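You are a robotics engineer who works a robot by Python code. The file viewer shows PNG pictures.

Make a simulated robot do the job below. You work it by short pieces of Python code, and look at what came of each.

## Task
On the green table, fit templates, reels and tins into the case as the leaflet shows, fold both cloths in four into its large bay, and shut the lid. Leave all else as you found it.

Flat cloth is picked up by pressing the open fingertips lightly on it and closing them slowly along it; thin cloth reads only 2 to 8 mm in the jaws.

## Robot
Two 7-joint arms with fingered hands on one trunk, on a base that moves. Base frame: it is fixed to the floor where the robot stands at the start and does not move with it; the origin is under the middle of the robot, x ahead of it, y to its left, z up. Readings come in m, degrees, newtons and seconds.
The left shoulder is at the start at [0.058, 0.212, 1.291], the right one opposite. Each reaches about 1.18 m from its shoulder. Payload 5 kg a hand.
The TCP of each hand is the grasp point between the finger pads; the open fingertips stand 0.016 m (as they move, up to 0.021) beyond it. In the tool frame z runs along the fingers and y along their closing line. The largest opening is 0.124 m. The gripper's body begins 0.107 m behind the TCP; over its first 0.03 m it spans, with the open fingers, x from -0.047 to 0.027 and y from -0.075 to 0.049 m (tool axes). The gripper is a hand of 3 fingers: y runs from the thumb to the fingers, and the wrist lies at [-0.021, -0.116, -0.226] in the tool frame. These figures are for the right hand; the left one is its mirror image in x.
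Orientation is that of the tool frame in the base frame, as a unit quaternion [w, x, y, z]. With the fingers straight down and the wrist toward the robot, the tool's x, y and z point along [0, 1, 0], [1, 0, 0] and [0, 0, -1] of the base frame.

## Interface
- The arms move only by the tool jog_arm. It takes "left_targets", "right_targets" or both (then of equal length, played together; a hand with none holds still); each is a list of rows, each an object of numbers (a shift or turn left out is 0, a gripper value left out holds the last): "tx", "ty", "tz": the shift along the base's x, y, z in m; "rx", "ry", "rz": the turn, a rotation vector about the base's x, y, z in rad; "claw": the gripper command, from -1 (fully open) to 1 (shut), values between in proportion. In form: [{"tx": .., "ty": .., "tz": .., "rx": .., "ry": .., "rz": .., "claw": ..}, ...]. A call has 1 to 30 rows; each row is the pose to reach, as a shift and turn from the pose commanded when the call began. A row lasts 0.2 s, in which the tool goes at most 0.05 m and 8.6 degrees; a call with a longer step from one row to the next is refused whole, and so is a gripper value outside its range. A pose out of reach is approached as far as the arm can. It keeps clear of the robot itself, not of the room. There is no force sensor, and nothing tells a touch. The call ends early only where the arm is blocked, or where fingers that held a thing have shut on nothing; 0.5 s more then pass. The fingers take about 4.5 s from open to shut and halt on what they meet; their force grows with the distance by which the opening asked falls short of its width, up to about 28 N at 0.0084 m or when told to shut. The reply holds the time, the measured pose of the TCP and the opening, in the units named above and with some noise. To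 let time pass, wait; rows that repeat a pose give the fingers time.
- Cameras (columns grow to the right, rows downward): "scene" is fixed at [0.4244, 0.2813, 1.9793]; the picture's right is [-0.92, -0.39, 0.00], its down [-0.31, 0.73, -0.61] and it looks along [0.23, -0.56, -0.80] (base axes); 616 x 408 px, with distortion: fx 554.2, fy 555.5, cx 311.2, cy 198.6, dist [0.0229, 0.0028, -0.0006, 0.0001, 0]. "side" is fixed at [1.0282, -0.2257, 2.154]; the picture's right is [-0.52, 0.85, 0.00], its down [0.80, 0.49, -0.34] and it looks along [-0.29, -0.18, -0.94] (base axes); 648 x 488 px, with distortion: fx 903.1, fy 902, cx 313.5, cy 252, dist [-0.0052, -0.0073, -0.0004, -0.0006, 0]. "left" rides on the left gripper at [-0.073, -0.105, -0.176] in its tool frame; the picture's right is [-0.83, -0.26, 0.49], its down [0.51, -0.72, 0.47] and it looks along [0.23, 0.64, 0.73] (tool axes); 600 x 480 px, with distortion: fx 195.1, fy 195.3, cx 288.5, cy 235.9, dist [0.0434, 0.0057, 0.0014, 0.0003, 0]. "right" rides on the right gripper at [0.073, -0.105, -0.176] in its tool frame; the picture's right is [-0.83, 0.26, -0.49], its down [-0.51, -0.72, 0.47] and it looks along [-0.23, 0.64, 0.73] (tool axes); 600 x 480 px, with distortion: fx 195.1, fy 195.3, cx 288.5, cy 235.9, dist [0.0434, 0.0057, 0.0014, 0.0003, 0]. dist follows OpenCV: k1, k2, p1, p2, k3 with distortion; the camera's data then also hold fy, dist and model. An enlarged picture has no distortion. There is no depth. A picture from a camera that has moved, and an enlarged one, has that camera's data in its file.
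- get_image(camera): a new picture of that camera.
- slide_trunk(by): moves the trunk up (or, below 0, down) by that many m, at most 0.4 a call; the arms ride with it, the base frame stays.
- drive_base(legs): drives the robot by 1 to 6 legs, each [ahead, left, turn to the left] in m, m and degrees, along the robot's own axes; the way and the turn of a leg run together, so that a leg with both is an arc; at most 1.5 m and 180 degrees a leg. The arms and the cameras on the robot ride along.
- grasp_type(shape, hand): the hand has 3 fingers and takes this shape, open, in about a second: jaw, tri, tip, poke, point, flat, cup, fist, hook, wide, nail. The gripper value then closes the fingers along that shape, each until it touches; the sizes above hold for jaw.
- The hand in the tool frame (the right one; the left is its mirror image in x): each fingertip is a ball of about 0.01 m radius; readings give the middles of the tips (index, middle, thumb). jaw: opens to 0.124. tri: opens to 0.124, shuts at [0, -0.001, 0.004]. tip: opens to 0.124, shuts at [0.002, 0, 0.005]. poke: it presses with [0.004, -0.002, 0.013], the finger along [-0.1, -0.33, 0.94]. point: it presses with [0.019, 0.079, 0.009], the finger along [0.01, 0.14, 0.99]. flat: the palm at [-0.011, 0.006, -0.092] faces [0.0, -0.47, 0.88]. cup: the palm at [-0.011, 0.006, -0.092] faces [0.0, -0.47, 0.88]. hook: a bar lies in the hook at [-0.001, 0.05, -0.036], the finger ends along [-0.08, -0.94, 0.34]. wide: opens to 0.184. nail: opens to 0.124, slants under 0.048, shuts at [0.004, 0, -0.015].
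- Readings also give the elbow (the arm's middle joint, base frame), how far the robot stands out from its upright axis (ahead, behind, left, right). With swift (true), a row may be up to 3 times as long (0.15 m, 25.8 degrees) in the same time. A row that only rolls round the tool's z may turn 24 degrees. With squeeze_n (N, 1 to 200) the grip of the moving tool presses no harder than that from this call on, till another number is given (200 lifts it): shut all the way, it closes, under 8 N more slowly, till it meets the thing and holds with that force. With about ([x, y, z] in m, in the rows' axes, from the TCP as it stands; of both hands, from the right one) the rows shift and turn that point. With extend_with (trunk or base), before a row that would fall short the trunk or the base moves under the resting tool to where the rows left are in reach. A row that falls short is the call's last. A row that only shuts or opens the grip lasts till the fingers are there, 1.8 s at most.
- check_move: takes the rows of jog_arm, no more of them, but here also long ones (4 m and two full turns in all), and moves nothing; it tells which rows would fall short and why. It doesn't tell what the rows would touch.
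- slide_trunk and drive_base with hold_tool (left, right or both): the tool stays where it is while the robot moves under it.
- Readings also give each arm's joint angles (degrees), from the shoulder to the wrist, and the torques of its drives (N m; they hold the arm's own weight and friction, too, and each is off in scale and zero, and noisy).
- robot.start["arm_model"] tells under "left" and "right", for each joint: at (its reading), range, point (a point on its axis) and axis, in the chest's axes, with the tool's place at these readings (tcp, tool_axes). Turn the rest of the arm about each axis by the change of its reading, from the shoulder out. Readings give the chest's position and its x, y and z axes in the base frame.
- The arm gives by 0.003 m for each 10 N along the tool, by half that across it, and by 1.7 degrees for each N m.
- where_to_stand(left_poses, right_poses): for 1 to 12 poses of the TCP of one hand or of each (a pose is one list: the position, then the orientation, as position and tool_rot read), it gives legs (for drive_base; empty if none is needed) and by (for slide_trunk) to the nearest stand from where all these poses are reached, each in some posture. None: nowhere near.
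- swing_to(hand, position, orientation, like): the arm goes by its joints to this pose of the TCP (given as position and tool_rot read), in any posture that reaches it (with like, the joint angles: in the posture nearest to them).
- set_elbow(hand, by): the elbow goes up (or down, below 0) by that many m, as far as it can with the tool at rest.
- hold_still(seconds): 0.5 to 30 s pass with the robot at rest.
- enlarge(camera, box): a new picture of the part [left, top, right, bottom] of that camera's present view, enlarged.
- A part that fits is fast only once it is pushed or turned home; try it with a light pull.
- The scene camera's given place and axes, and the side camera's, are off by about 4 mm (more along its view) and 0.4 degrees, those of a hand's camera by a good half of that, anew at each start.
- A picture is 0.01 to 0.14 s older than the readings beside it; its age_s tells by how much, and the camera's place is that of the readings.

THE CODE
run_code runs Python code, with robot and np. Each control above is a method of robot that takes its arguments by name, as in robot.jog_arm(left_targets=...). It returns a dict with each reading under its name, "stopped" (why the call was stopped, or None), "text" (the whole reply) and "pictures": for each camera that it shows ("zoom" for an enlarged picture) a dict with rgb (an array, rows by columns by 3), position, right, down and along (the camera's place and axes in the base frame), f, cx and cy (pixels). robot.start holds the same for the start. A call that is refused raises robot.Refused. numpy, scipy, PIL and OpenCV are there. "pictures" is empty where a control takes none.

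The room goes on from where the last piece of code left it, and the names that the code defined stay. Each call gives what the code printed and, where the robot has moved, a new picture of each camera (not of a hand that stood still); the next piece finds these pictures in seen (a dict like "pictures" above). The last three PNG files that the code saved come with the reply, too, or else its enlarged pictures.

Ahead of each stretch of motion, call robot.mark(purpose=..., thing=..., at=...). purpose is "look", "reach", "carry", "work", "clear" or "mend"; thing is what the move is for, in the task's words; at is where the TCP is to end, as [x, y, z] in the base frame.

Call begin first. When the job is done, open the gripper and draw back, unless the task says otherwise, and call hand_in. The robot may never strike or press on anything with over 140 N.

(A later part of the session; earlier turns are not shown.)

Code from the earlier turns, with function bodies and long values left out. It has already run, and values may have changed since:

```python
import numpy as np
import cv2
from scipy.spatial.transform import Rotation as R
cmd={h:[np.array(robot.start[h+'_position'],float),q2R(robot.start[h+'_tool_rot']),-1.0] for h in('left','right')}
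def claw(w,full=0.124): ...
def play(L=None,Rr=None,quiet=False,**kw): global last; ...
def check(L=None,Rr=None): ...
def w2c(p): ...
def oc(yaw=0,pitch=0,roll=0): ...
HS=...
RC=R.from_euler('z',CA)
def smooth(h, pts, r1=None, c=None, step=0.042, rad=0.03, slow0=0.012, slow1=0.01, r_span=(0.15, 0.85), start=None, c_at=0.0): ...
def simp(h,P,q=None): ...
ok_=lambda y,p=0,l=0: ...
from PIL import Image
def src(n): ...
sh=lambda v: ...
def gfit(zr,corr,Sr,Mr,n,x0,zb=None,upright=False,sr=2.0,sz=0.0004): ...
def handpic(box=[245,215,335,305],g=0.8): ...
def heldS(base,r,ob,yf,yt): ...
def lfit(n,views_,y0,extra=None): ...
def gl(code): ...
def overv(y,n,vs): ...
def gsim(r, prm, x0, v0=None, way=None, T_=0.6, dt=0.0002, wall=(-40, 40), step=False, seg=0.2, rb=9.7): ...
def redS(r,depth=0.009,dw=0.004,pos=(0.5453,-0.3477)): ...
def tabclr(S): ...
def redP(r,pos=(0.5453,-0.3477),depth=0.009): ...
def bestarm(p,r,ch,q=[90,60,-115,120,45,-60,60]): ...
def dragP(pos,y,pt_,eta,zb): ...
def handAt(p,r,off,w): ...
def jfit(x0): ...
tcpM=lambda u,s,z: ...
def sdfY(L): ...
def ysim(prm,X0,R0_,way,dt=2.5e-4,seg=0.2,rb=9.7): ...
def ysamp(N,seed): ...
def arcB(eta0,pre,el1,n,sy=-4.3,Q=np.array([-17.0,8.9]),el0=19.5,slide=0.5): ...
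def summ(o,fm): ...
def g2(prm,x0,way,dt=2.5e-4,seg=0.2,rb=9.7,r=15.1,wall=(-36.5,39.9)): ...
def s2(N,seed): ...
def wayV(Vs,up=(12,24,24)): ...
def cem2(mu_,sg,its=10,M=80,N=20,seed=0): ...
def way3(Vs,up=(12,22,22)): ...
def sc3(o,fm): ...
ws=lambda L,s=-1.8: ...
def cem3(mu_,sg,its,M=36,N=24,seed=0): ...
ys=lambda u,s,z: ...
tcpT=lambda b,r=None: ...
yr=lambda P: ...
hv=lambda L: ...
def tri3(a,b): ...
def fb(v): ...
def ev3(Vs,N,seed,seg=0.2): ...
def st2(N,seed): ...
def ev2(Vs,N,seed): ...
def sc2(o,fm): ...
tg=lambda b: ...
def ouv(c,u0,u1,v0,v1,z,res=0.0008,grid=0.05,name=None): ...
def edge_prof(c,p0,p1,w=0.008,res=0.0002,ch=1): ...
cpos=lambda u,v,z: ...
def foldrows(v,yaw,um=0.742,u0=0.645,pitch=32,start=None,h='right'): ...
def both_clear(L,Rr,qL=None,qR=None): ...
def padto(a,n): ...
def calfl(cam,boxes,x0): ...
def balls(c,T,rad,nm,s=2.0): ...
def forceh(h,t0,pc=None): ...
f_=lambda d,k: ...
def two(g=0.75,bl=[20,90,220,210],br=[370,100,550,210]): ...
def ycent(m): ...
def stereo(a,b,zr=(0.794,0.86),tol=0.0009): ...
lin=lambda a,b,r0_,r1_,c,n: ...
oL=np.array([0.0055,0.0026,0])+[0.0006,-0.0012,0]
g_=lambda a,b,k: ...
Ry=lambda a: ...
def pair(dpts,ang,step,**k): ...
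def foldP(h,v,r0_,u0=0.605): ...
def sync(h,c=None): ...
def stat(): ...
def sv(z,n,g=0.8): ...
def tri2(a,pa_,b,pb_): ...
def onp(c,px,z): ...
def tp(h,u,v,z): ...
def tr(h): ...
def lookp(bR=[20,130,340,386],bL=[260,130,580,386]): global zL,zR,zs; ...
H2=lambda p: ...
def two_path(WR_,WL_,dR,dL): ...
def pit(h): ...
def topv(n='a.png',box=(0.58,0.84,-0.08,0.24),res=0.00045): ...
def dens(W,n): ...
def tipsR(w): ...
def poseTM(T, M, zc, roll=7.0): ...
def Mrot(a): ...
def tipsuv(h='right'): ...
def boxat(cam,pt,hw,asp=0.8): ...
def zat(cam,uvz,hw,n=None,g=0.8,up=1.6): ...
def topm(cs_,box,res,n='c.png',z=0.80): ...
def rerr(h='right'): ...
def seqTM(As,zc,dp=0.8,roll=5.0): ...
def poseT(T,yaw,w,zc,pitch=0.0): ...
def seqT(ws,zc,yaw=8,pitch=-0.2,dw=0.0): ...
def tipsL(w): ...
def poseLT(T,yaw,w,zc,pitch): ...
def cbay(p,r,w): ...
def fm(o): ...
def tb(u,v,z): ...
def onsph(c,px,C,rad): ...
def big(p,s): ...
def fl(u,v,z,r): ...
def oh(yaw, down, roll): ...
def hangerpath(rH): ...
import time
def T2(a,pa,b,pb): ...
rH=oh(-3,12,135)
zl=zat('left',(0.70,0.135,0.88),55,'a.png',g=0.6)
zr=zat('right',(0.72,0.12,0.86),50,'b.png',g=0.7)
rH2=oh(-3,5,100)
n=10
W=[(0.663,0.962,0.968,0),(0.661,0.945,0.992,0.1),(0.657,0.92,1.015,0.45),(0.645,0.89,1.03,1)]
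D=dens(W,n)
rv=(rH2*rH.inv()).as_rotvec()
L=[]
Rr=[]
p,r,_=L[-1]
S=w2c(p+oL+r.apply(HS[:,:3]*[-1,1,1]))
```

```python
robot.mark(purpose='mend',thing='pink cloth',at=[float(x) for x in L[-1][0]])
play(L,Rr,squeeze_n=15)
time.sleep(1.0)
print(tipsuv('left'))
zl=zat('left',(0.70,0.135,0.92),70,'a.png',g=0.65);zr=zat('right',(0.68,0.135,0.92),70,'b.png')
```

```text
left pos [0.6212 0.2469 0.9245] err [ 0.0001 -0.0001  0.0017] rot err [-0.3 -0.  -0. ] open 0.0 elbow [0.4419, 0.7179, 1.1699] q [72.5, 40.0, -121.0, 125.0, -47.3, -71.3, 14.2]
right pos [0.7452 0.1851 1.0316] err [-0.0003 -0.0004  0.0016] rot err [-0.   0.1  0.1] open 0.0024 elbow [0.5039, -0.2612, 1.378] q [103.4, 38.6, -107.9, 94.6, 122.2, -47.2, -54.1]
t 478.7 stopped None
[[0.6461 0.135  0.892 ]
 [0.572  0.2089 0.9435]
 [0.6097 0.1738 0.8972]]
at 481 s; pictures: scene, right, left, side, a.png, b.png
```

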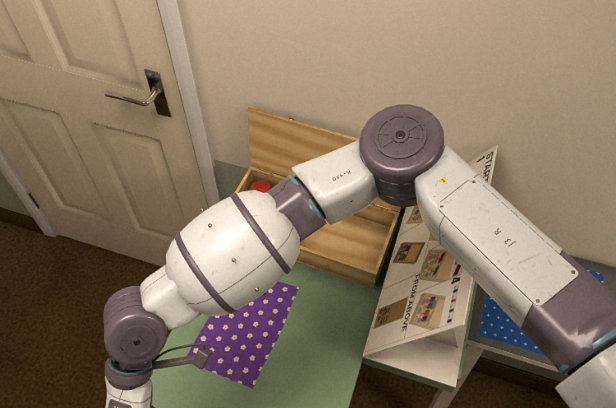

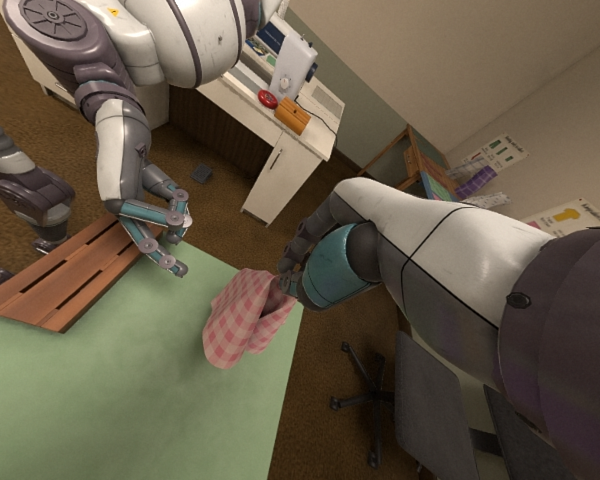

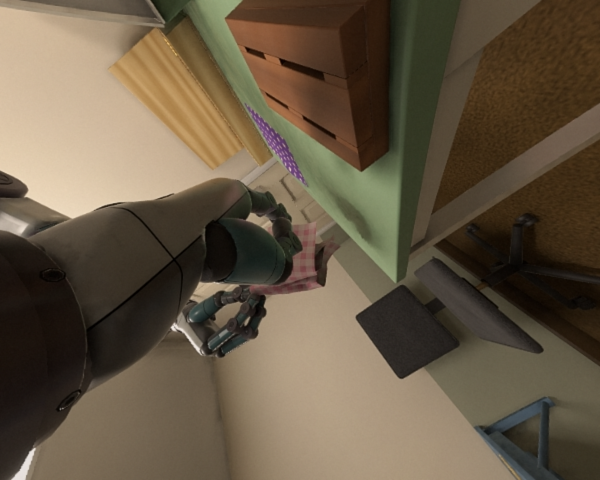

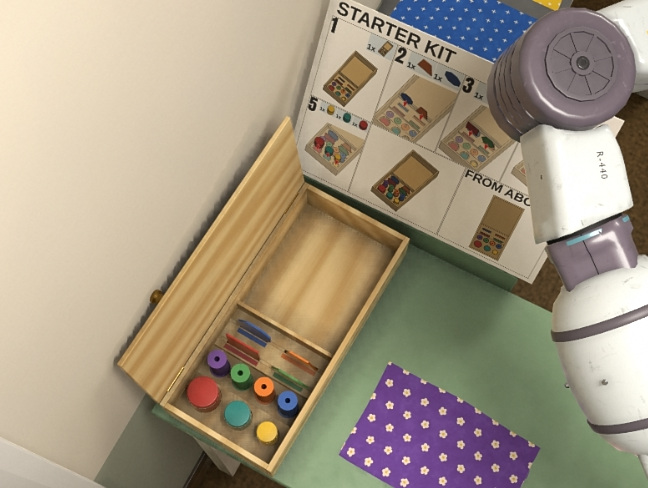

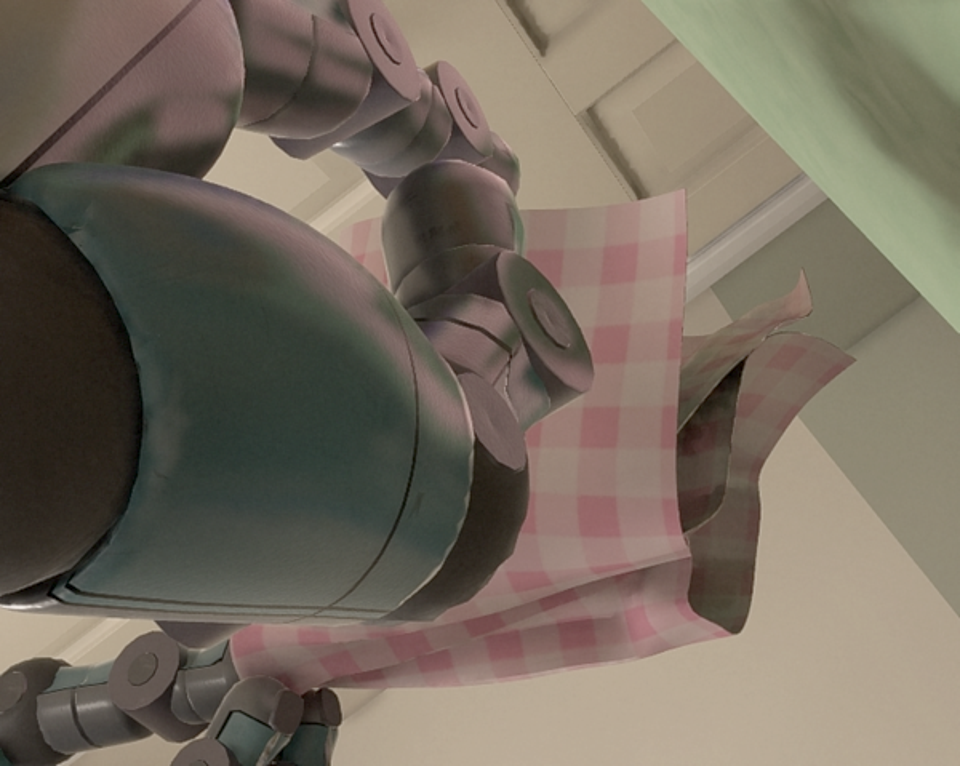

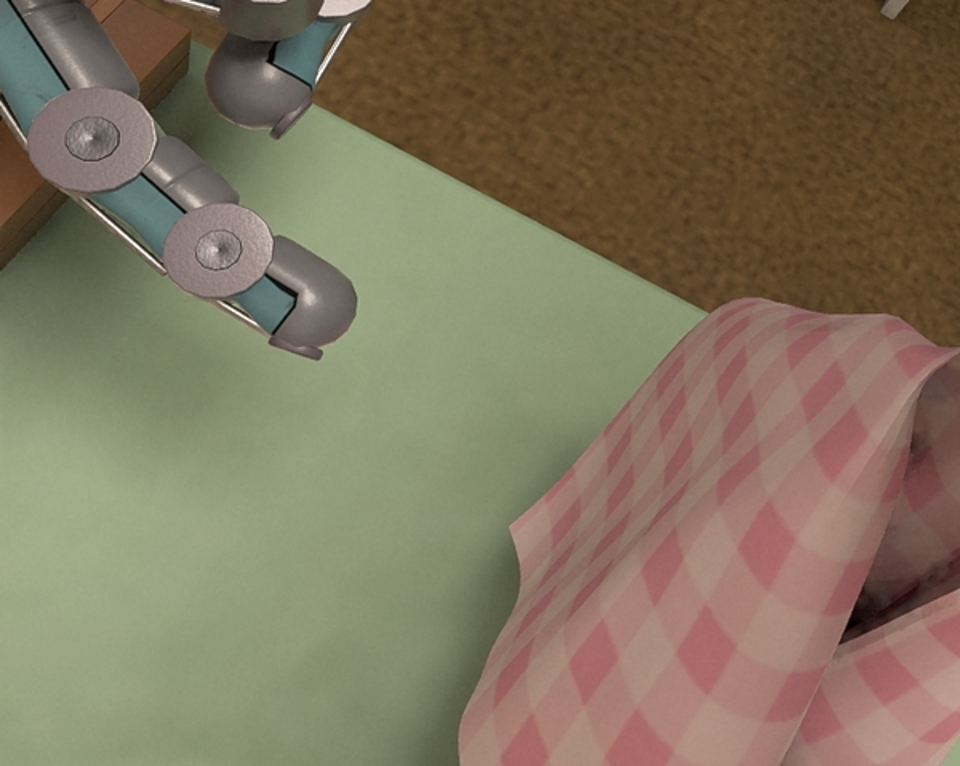

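```python
zl=zat('left',(0.74,0.11,0.94),60,'a.png',g=0.6);zr=zat('right',(0.73,0.11,0.94),75,'b.png',g=0.7);zs=zat('side',(0.72,0.10,0.95),110,'c.png')
print(w2c(np.array(zl['position'])),w2c(np.array(zr['position'])))
```

```text
[0.4535 0.3113 0.88  ] [0.6813 0.0301 1.2036]
at 481 s; pictures: a.png, b.png, c.png
```

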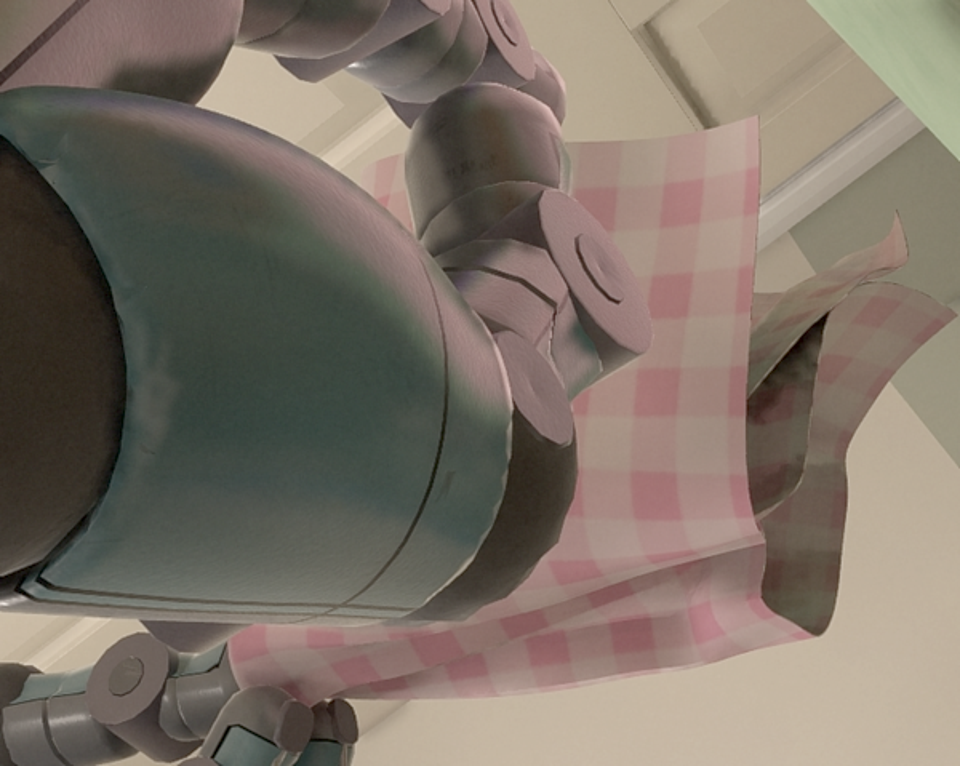

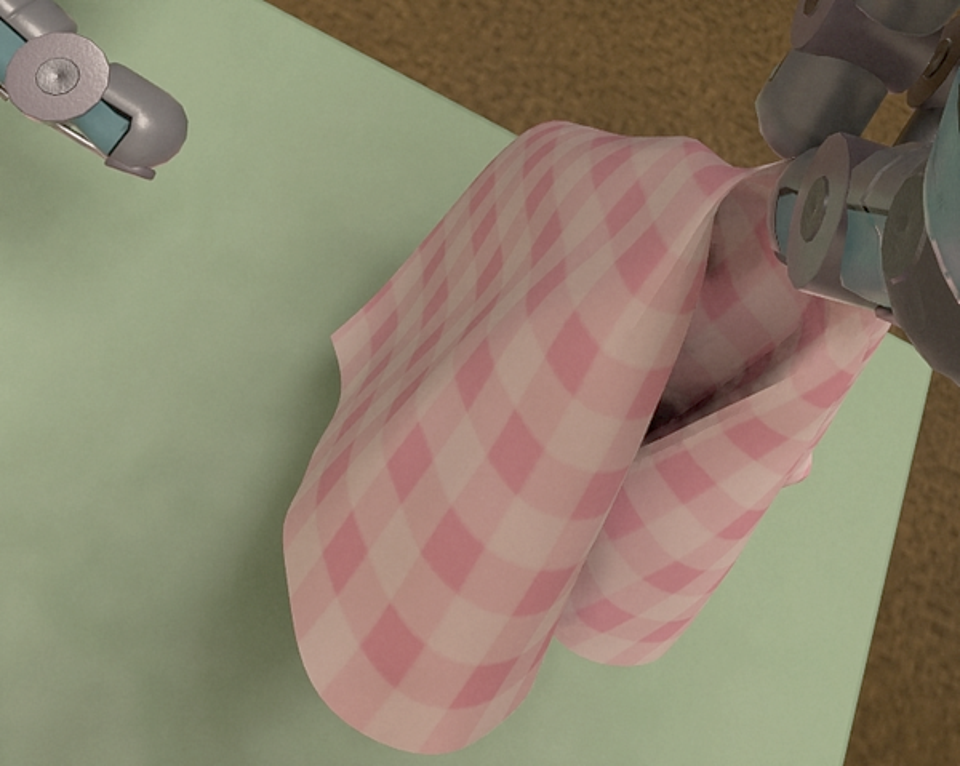

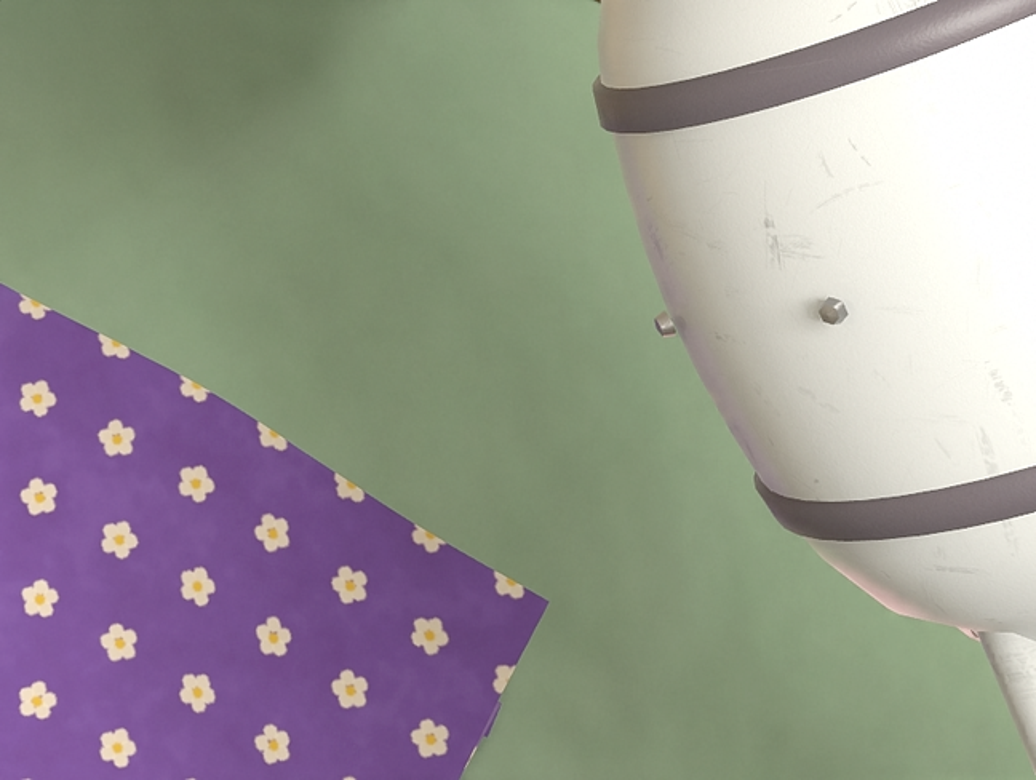

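```python
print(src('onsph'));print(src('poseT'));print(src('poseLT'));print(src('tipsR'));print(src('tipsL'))
k=1/1.6
print('tip',tri2(zl,np.array((757,117))*k,zr,np.array((331,337))*k))
# upright virtual view from a camera
def vview(c,ctr,fov=0.26,n=900,g=0.65):
    o=np.array(c['position']);X=cpos(*ctr);a=X-o;d=np.linalg.norm(a);a/=d;r=np.cross(a,[0,0,1.]);r/=np.linalg.norm(r);dn=np.cross(a,r);f=n*d/fov
    xs,ys=np.meshgrid(np.arange(n)-n/2,np.arange(n)-n/2);D=a+xs[...,None]/f*r+ys[...,None]/f*dn
    zc=D@np.array(c['along']);px=(D@np.array(c['right']))/zc*c['f']+c['cx'];py=(D@np.array(c['down']))/zc*c.get('fy',c['f'])+c['cy']
    im=cv2.remap(c['rgb'],px.astype(np.float32),py.astype(np.float32),cv2.INTER_CUBIC)
    return dict(rgb=(255*(im/255.)**g).astype(np.uint8),position=o,right=r,down=dn,along=a,f=f,cx=n/2,cy=n/2)
zl=zat('left',(0.75,0.14,0.93),62)
v1=vview(zl,(0.75,0.14,0.94),0.22);Image.fromarray(v1['rgb']).save('a.png')
for yw,pt in ((90,20),(90,35),(90,45),(-90,15),(-90,28)):
    r=ok_(yw,pt)
    for vv in (-0.52,-0.535):
        print(yw,pt,vv,fm(cbay(tb(0.605,vv,0.835),r,0.003)),'| open',fm(cbay(tb(0.605,vv+0.01,0.845),r,0.04)))
```

```text
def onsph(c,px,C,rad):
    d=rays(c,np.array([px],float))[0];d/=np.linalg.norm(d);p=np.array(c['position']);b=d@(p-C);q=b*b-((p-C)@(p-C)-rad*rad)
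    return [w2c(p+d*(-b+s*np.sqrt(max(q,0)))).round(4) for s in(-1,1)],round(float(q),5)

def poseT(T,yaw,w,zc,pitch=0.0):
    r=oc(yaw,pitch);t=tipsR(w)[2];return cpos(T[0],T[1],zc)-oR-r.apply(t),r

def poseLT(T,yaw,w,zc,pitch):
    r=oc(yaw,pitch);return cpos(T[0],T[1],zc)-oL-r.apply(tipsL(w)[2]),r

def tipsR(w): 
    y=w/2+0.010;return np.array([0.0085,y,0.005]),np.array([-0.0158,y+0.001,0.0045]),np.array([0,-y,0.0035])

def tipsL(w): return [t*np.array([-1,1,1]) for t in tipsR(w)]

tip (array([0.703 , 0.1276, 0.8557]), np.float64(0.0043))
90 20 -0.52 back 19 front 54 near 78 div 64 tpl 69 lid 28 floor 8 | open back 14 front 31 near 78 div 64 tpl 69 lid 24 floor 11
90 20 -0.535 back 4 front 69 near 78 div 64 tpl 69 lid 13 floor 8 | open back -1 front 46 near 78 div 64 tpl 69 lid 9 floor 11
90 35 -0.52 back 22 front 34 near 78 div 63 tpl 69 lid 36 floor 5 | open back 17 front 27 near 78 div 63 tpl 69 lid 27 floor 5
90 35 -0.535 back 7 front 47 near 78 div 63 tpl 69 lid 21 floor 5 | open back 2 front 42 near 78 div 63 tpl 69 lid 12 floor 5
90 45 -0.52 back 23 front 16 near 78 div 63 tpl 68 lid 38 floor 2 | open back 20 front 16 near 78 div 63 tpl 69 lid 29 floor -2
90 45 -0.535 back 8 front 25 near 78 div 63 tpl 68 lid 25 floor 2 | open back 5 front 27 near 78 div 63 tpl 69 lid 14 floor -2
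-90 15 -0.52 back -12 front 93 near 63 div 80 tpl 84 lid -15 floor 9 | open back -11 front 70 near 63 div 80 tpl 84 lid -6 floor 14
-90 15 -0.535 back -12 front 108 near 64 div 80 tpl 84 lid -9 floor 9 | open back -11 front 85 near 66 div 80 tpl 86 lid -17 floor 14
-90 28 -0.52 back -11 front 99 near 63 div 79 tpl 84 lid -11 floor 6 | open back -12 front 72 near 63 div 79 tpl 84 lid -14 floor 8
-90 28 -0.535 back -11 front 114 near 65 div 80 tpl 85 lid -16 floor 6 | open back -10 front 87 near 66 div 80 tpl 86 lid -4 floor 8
at 481 s; pictures: a.png
```

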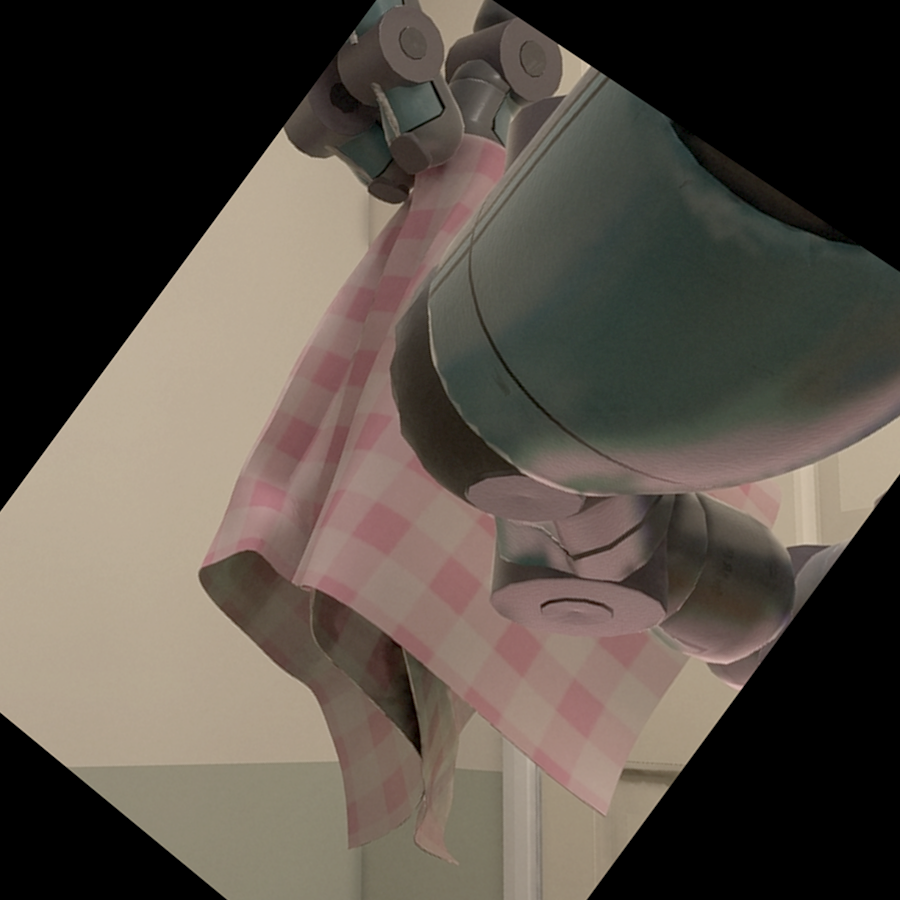

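```python
Cp=cpos(0.755,0.135,1.028)
for nm,px,rad in [('apex',(200,572),0.122),('lobe',(250,550),0.121),('pleat',(300,585),0.123),('tip',(605,815),0.181),('inner bend',(315,690),0.145),('inner tip',(350,848),0.195),('in tip2',(457,862),0.195)]:
    print(nm,onsph(v1,px,Cp,rad))
z2=zat('left',(0.76,0.16,0.90),34)
v2=vview(z2,(0.755,0.165,0.895),0.13,g=0.55);Image.fromarray(v2['rgb']).save('a.png')
zr=zat('right',(0.77,0.15,0.95),45,'b.png',g=0.7)
```

```text
apex ([array([0.7859, 0.19  , 0.9107]), array([0.7859, 0.19  , 0.9107])], -0.00286)
lobe ([array([0.7845, 0.1776, 0.9166]), array([0.7845, 0.1776, 0.9166])], -0.00045)
pleat ([array([0.7792, 0.1663, 0.908 ]), array([0.7792, 0.1663, 0.908 ])], -0.00083)
tip ([array([0.6965, 0.1343, 0.8567]), array([0.7505, 0.095 , 0.8515])], 0.00112)
inner bend ([array([0.7702, 0.1659, 0.8822]), array([0.7702, 0.1659, 0.8822])], -0.00142)
inner tip ([array([0.6912, 0.1947, 0.8537]), array([0.8089, 0.137 , 0.8406])], 0.00433)
in tip2 ([array([0.6847, 0.1762, 0.8508]), array([0.7908, 0.1143, 0.8374])], 0.00382)
at 481 s; pictures: a.png, b.png
```

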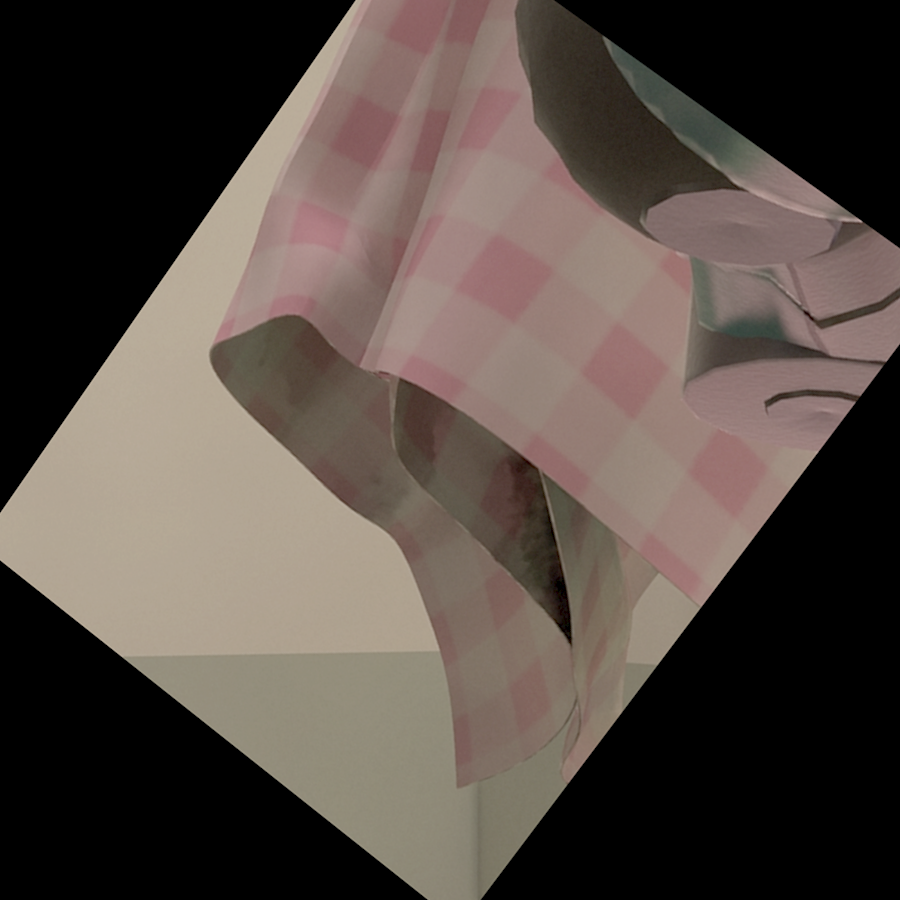

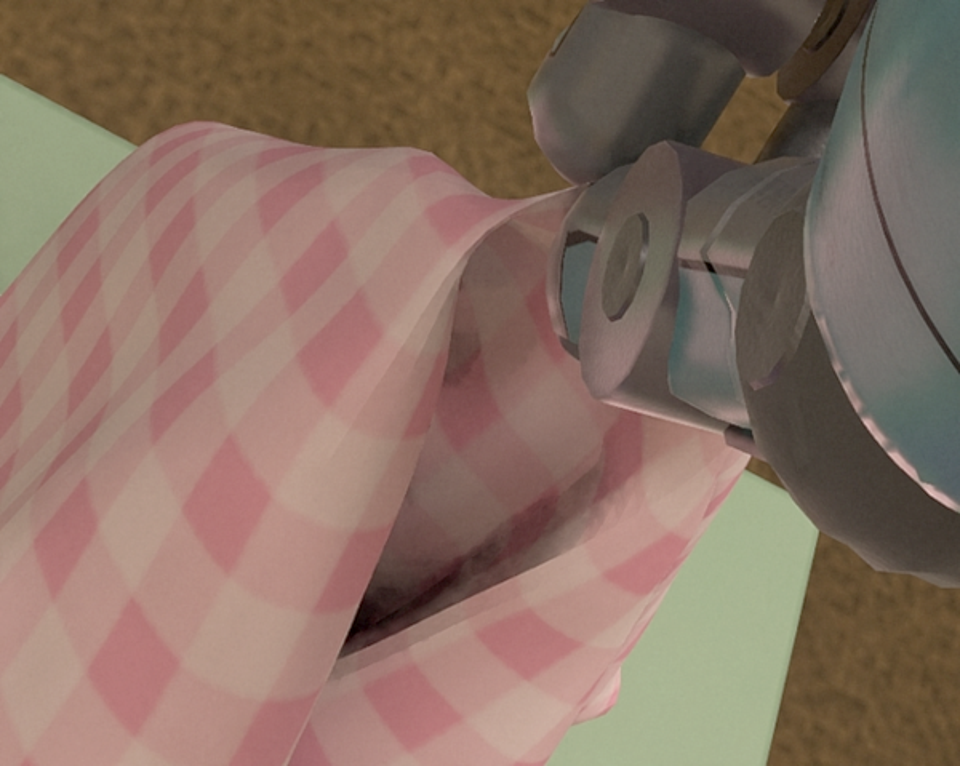

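```python
for px in ((200,122),(430,150)):
    for z in (0.90,0.95,0.99): print(px,onp(zr,np.array(px)/1.6,z))
rA=oc(-27,0,-62);print(RC.inv().apply(rA.as_matrix().T).round(2))
G=np.array([0.78,0.172,0.925])
preA=tp('left',*G)-rA.apply([0,0,0.07])
P=smooth('left',[tp('left',0.67,0.27,0.945),preA],r1=rA,c=claw(0.06),r_span=(0.0,0.9),rad=0.08)
print(np.degrees((rA*cmd['left'][1].inv()).magnitude()),len(P))
simp('left',P);both_clear(P,[cmd['right']])
for p,r,c in P[::2]:
    print([w2c(p+oL+r.apply(t)).round(3) for t in tipsL(0.06)],w2c(p+oL+r.apply([-0.073,-0.105,-0.176])).round(3))
```

```text
(200, 122) [0.7228 0.1848 0.9   ]
(200, 122) [0.716  0.1593 0.95  ]
(200, 122) [0.7105 0.1389 0.99  ]
(430, 150) [0.7594 0.2    0.9   ]
(430, 150) [0.7465 0.172  0.95  ]
(430, 150) [0.7363 0.1496 0.99  ]
[[ 0.21  0.42 -0.88]
 [ 0.89 -0.45  0.  ]
 [-0.4  -0.79 -0.47]]
158.2468160108133 25
sim left clear [0.794 0.361 0.737 0.151] at [0 0 0 0] of 25 margin 13 j4 err 0.0000 q [ 70.  46. -84.  84. 147. -32. -16.]
arms apart 0.083 at row 13 spheres [19. 19.]
[array([0.655, 0.184, 0.913]), array([0.657, 0.18 , 0.936]), array([0.648, 0.262, 0.934])] [0.457 0.319 0.89 ]
[array([0.663, 0.201, 0.923]), array([0.67 , 0.2  , 0.946]), array([0.655, 0.28 , 0.935])] [0.456 0.324 0.922]
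[array([0.672, 0.211, 0.932]), array([0.683, 0.213, 0.953]), array([0.662, 0.29 , 0.934])] [0.461 0.325 0.955]
[array([0.684, 0.215, 0.939]), array([0.699, 0.221, 0.957]), array([0.669, 0.294, 0.933])] [0.474 0.323 0.988]
[array([0.696, 0.217, 0.945]), array([0.714, 0.226, 0.959]), array([0.676, 0.294, 0.932])] [0.494 0.323 1.02 ]
[array([0.71 , 0.218, 0.95 ]), array([0.729, 0.229, 0.959]), array([0.682, 0.291, 0.932])] [0.518 0.326 1.049]
[array([0.723, 0.218, 0.955]), array([0.743, 0.232, 0.958]), array([0.688, 0.287, 0.932])] [0.547 0.331 1.074]
[array([0.737, 0.218, 0.958]), array([0.756, 0.233, 0.955]), array([0.694, 0.282, 0.934])] [0.58  0.34  1.093]
[array([0.751, 0.218, 0.96 ]), array([0.769, 0.232, 0.952]), array([0.701, 0.276, 0.937])] [0.615 0.351 1.106]
[array([0.767, 0.217, 0.961]), array([0.782, 0.231, 0.947]), array([0.709, 0.269, 0.941])] [0.652 0.365 1.112]
[array([0.784, 0.215, 0.961]), array([0.795, 0.228, 0.943]), array([0.72 , 0.262, 0.946])] [0.691 0.378 1.111]
[array([0.809, 0.21 , 0.961]), array([0.816, 0.221, 0.94 ]), array([0.741, 0.252, 0.953])] [0.736 0.39  1.104]
[array([0.84 , 0.201, 0.963]), array([0.846, 0.212, 0.942]), array([0.771, 0.242, 0.956])] [0.769 0.383 1.105]
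at 481 s; pictures: none, as the robot has not moved
```

```python
rA=oc(-22,0,-62)
G=np.array([0.76,0.185,0.925])
preA=tp('left',*G)-rA.apply([0,0,0.07])
robot.mark(purpose='mend',thing='pink cloth',at=[float(x) for x in preA])
last=robot.grasp_type(shape='jaw',hand='left');cmd['left'][2]=-1
P=smooth('left',[tp('left',0.665,0.30,0.945),preA],r1=rA,c=claw(0.044),r_span=(0.0,0.92),rad=0.08)
simp('left',P);both_clear(P,[cmd['right']])
for p,r,c in P[::3]:
    print([w2c(p+oL+r.apply(t)).round(3) for t in tipsL(0.06)])
print(tipsuv('left'))
```

```text
sim left clear [0.796 0.362 0.738 0.151] at [0 0 0 0] of 25 margin 12 j4 err 0.0000 q [  89.   49. -115.   92.   15.   21.  128.]
arms apart 0.115 at row 14 spheres [19. 19.]
[array([0.652, 0.185, 0.911]), array([0.655, 0.181, 0.935]), array([0.646, 0.263, 0.932])]
[array([0.659, 0.212, 0.925]), array([0.668, 0.213, 0.947]), array([0.65 , 0.292, 0.931])]
[array([0.668, 0.229, 0.936]), array([0.683, 0.235, 0.954]), array([0.652, 0.307, 0.928])]
[array([0.684, 0.24 , 0.946]), array([0.702, 0.252, 0.958]), array([0.658, 0.314, 0.928])]
[array([0.705, 0.245, 0.954]), array([0.724, 0.26 , 0.958]), array([0.667, 0.312, 0.929])]
[array([0.726, 0.246, 0.959]), array([0.744, 0.262, 0.954]), array([0.676, 0.303, 0.933])]
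[array([0.749, 0.243, 0.961]), array([0.763, 0.258, 0.948]), array([0.688, 0.291, 0.939])]
[array([0.775, 0.237, 0.961]), array([0.784, 0.25 , 0.942]), array([0.706, 0.276, 0.948])]
[array([0.817, 0.22 , 0.963]), array([0.822, 0.23 , 0.942]), array([0.745, 0.254, 0.956])]
[[0.6506 0.1439 0.9023]
 [0.652  0.1471 0.9271]
 [0.6414 0.2688 0.9331]]
at 482 s; pictures: scene, left, side
```

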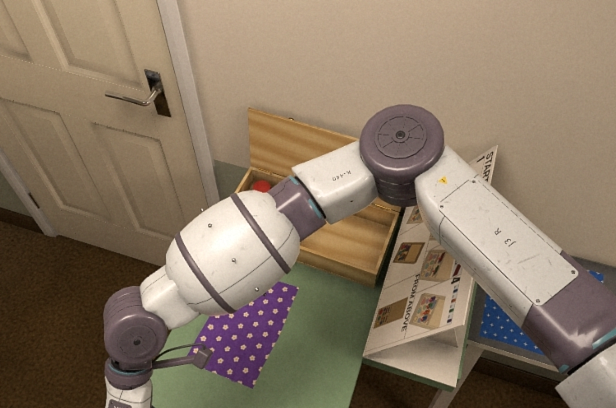

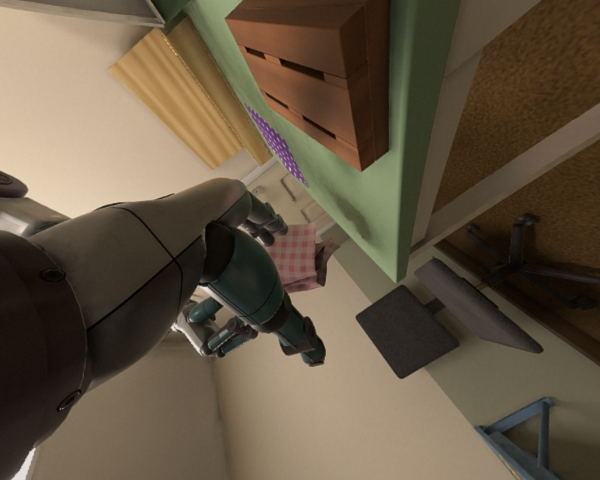

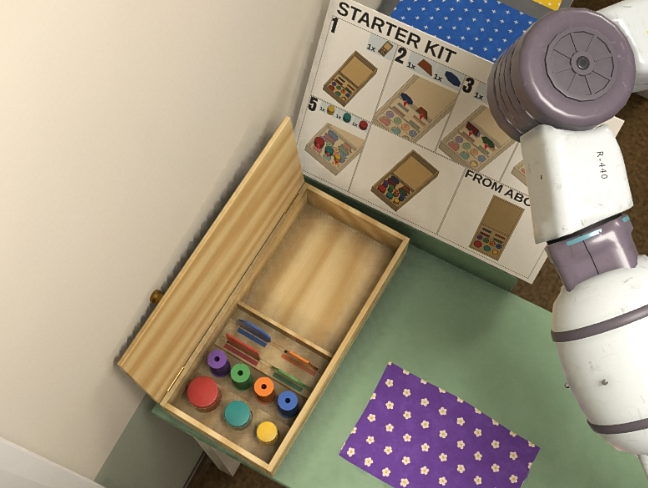

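```python
P2=P+lin(P[-1][0],tp('left',*G),rA,rA,claw(0.044),4)
rV=oc(0,0,-15)
P3=smooth('left',[tp('left',0.76,0.235,0.97),tp('left',0.76,0.25,1.03)],r1=rV,start=P2[-1])
simp('left',P2);simp('left',P2+P3)
r_=check(P2+P3)
```

```text
sim left clear [0.796 0.362 0.738 0.151] at [0 0 0 0] of 29 margin 12 j4 err 0.0000 q [  83.   45. -110.   93.   16.   15.  124.]
sim left clear [0.796 0.362 0.738 0.151] at [0 0 0 0] of 40 margin 12 j4 err 0.0000 q [  97.   48. -102.  119.   43.  -60.   95.]
every row is in reach
left fingertips at the last pose, as now bent (base frame): [[0.808, 0.291, 1.029], [0.806, 0.313, 1.022], [0.666, 0.29, 1.028]]
at 482 s; pictures: scene, side
```

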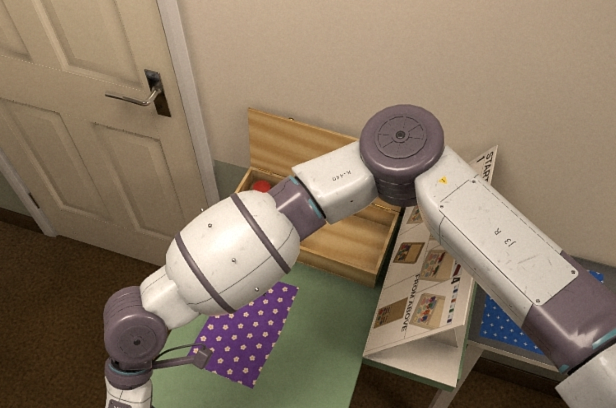

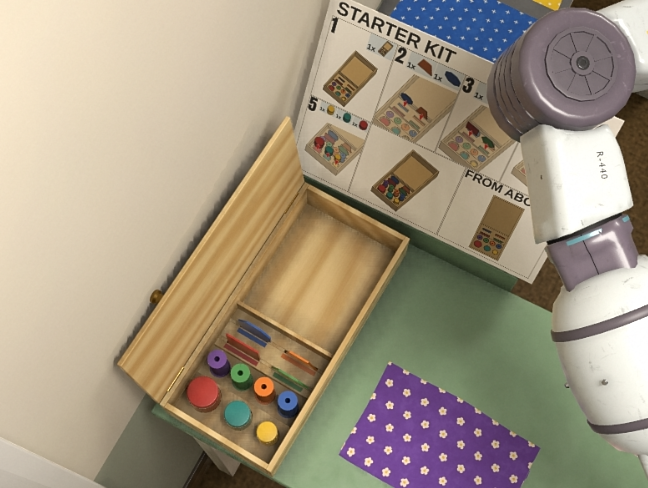

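```python
v1_old,v2_old=v1,v2
robot.mark(purpose='mend',thing='pink cloth',at=[float(x) for x in preA])
play(P,None)
print(tipsuv('left'))
zl=zat('left',(0.755,0.18,0.92),75)
v3=vview(zl,(0.755,0.18,0.92),0.2,g=0.6);Image.fromarray(v3['rgb']).save('a.png')
```

```text
left pos [0.76   0.2894 0.9588] err [-0.0003 -0.0002  0.0009] rot err [-0.  -0.  -0.2] open 0.0455 elbow [0.4679, 0.7501, 1.3351] q [98.6, 44.4, -129.8, 91.4, 39.7, 25.2, 109.4]
t 487.3 stopped None
[[0.8095 0.2214 0.9639]
 [0.8143 0.2332 0.9432]
 [0.7518 0.2523 0.9572]]
at 488 s; pictures: scene, left, side, a.png
```

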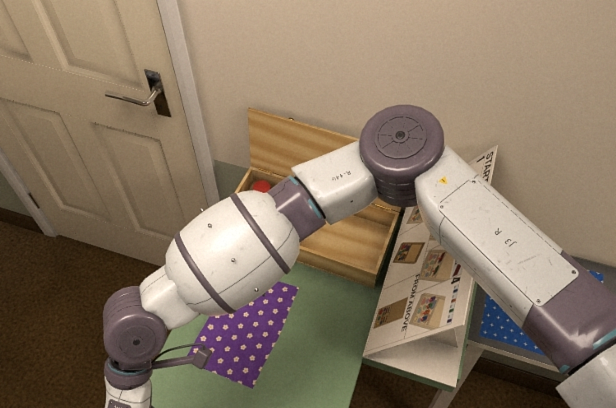

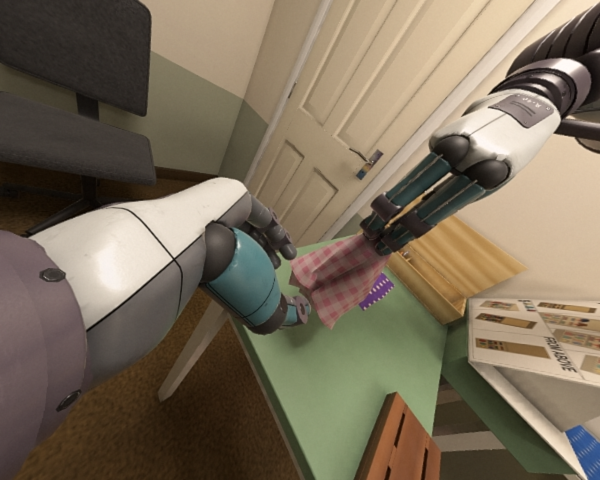

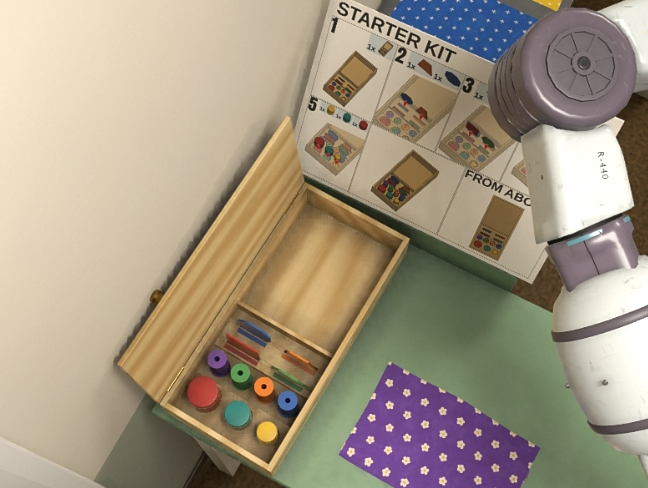

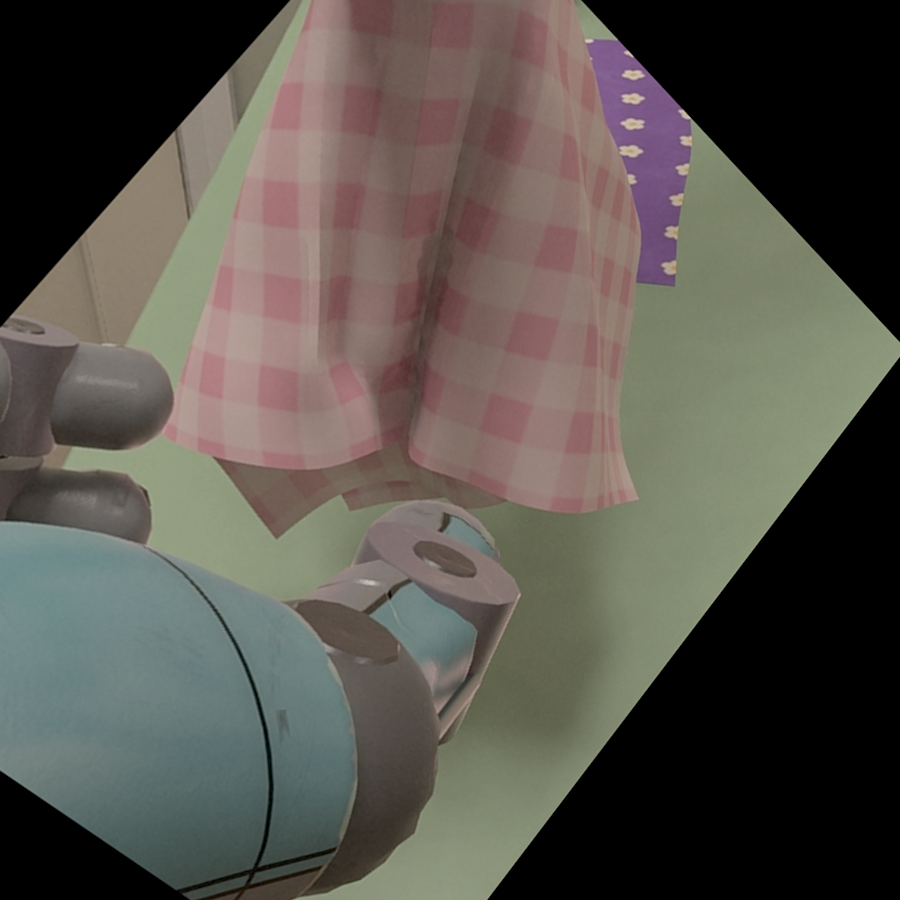

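```python
print('tip',tri2(v3,(638,498),v1_old,(605,815)))
print('pleat',tri2(v3,(412,457),v2_old,(362,368)))
print('chk',tri2(v3,(345,380),v2_old,(320,225)))
print('inner tip',tri2(v3,(277,538),v1_old,(350,848)),tri2(v3,(349,510),v1_old,(457,862)))
def edge3(a,pa,b,pb):
    pb=np.array(pb,float);t=np.linspace(0,len(pb)-1,200);PB=np.c_[np.interp(t,np.arange(len(pb)),pb[:,0]),np.interp(t,np.arange(len(pb)),pb[:,1])]
    out=[]
    for p in pa:
        r=[tri2(a,p,b,q) for q in PB];i=int(np.argmin([x[1] for x in r]));out.append(r[i][0]);print(p,PB[i].round(0),r[i])
    return np.array(out)
E1=edge3(v3,[(600,510),(560,513),(515,503),(470,480),(430,466)],v1_old,[(605,815),(520,743),(440,675),(380,625),(345,600),(315,587),(297,585)])
E2=edge3(v3,[(400,435),(370,450),(340,462),(300,468),(260,465),(220,456),(190,447),(166,436)],v2_old,[(360,366),(330,342),(303,316),(280,316),(245,329),(218,342),(210,355),(216,372),(260,420)])
z2=zat('left',(0.755,0.18,0.915),42)
v4=vview(z2,(0.755,0.18,0.915),0.12,g=0.55);Image.fromarray(v4['rgb']).save('a.png')
```

```text
tip (array([0.7084, 0.124 , 0.8568]), np.float64(0.0038))
pleat (array([0.7655, 0.1728, 0.9086]), np.float64(0.0037))
chk (array([0.7797, 0.174 , 0.9313]), np.float64(0.0028))
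inner tip (array([0.8115, 0.1347, 0.841 ]), np.float64(0.0024)) (array([0.7933, 0.1134, 0.8367]), np.float64(0.0014))
(600, 510) [479. 708.] (array([0.7193, 0.1504, 0.878 ]), np.float64(0.0))
(560, 513) [351. 604.] (array([0.7296, 0.1763, 0.9001]), np.float64(0.0))
(515, 503) [324. 591.] (array([0.7401, 0.1779, 0.9036]), np.float64(0.0))
(470, 480) [328. 592.] (array([0.7512, 0.1718, 0.9042]), np.float64(0.0))
(430, 466) [318. 588.] (array([0.7609, 0.1699, 0.9059]), np.float64(0.0))
(400, 435) [360. 366.] (array([0.7694, 0.1701, 0.9105]), np.float64(0.0072))
(370, 450) [360. 366.] (array([0.7753, 0.1699, 0.9088]), np.float64(0.0011))
(340, 462) [278. 317.] (array([0.7797, 0.182 , 0.9158]), np.float64(0.0001))
(300, 468) [246. 329.] (array([0.7885, 0.1838, 0.9147]), np.float64(0.0))
(260, 465) [228. 337.] (array([0.7979, 0.1832, 0.9142]), np.float64(0.0001))
(220, 456) [218. 342.] (array([0.8076, 0.1813, 0.9143]), np.float64(0.0))
(190, 447) [215. 347.] (array([0.8152, 0.179 , 0.9143]), np.float64(0.0))
(166, 436) [216. 345.] (array([0.8214, 0.1766, 0.9151]), np.float64(0.0))
at 488 s; pictures: a.png
```

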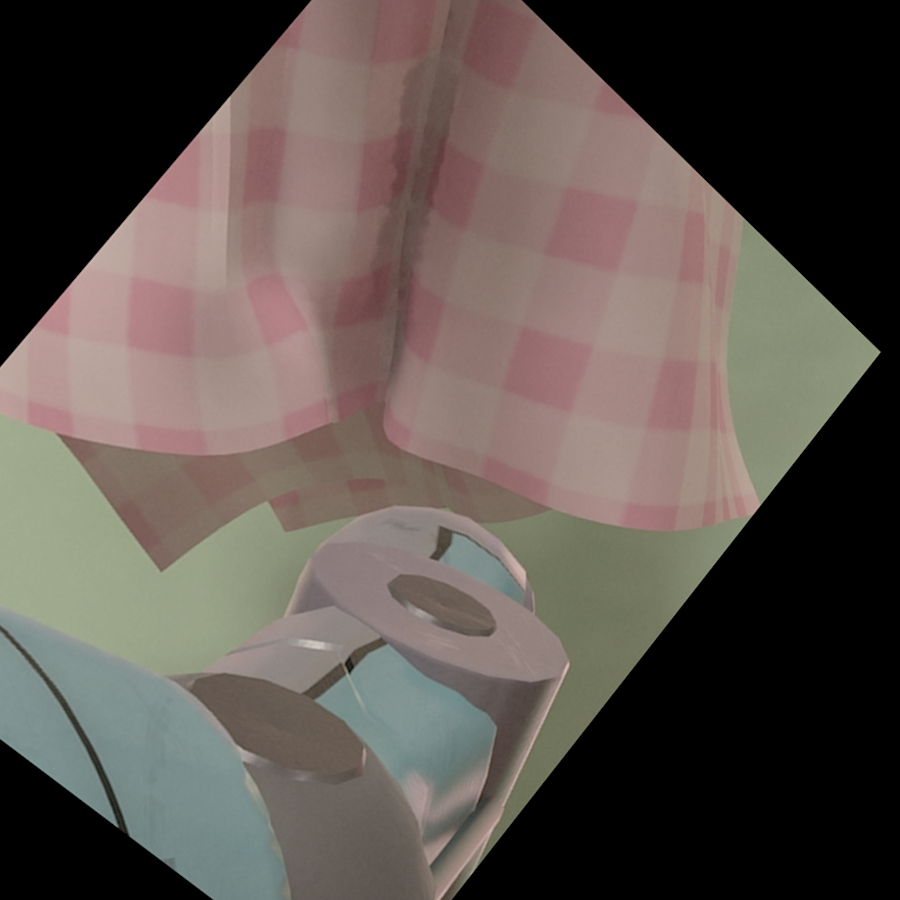

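```python
rR=oc(-38,-0.5)
Rr=smooth('right',[tp('right',0.755,0.06,1.06)],r1=rR,step=0.02,r_span=(0.0,1.0))
rA=oc(30,0,-86)
G=np.array([0.775,0.103,0.907])
preA=tp('left',*G)-rA.apply([0,0,0.085])
L=smooth('left',[tp('left',0.77,0.255,0.93),preA],r1=rA,c=claw(0.034),step=0.012,slow0=0.008,slow1=0.006,r_span=(0.0,0.9))
print(len(Rr),len(L))
simp('right',Rr);simp('left',L);both_clear(L,Rr)
p,r,_=L[-1];S=w2c(p+oL+r.apply(HS[:,:3]*[-1,1,1]));print(np.c_[S,HS[:,3]].round(3));print(w2c(p+oL))
L2=L+lin(preA,tp('left',*G),rA,rA,1,4);simp('left',L2);both_clear(L2,Rr)
```

```text
19 12
sim right clear [0.222 0.165 0.36  0.353] at [8 0 0 0] of 19 margin 26 j3 err 0.0000 q [ 109.   36. -111.  114.   55.  -89.  117.]
sim left clear [0.885 0.459 0.83  0.063] at [11 11 11 11] of 12 margin 19 j3 err 0.0001 q [  0.   1. -12. 107.  35. -12.  52.]
arms apart 0.178 at row 0 spheres [19. 19.]
[[0.519 0.315 0.908 0.05 ]
 [0.577 0.295 0.911 0.04 ]
 [0.625 0.282 0.911 0.035]
 [0.672 0.281 0.911 0.035]
 [0.695 0.282 0.911 0.035]
 [0.556 0.272 0.998 0.022]]
[0.7326 0.1764 0.9129]
sim left clear [ 0.811  0.391  0.759 -0.005] at [15 15 15 15] of 16 margin 17 j2 err 0.0001 q [  6.  -6. -13.  99.  31. -12.  50.]
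arms apart 0.178 at row 0 spheres [19. 19.]
at 488 s; pictures: none, as the robot has not moved
```

```python
rR=oc(-42,-0.5)
Rr=smooth('right',[tp('right',0.765,0.06,1.10)],r1=rR,step=0.02,r_span=(0.0,1.0))
rA=oc(22,0,-80)
G=np.array([0.787,0.10,0.947])
preA=tp('left',*G)-rA.apply([0,0,0.10])
L=smooth('left',[tp('left',0.778,0.245,0.955),preA],r1=rA,c=claw(0.034),step=0.006,slow0=0.004,slow1=0.004,r_span=(0.0,0.9))
print(len(Rr),len(L))
simp('right',Rr);simp('left',L);both_clear(L,Rr)
L2=L+lin(preA,tp('left',*G),rA,rA,1,4);simp('left',L2);both_clear(L2,Rr)
r_=check(L2,Rr+[Rr[-1]]*(len(L2)-len(Rr))) if len(L2)>=len(Rr) else check(L2+[L2[-1]]*(len(Rr)-len(L2)),Rr)
```

```text
20 12
sim right clear [0.225 0.165 0.362 0.357] at [8 0 0 0] of 20 margin 25 j6 err 0.0000 q [ 114.   35. -112.  113.   61.  -90.  119.]
sim left clear [0.905 0.511 0.859 0.139] at [11 11 11 11] of 12 margin 19 j3 err 0.0001 q [  8.  17. -19. 112.  23. -23.  77.]
arms apart 0.174 at row 0 spheres [19. 19.]
sim left clear [0.814 0.43  0.768 0.057] at [15 15 15 15] of 16 margin 19 j3 err 0.0001 q [ 13.   6. -22. 103.  16. -22.  75.]
arms apart 0.170 at row 14 spheres [20. 20.]
every row is in reach
left fingertips at the last pose, as now bent (base frame): [[0.805, 0.156, 0.956], [0.803, 0.159, 0.932], [0.745, 0.131, 0.947]]
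right fingertips at the last pose, as now bent (base frame): [[0.774, 0.112, 1.097], [0.755, 0.094, 1.098], [0.756, 0.115, 1.099]]
at 488 s; pictures: scene, side
```

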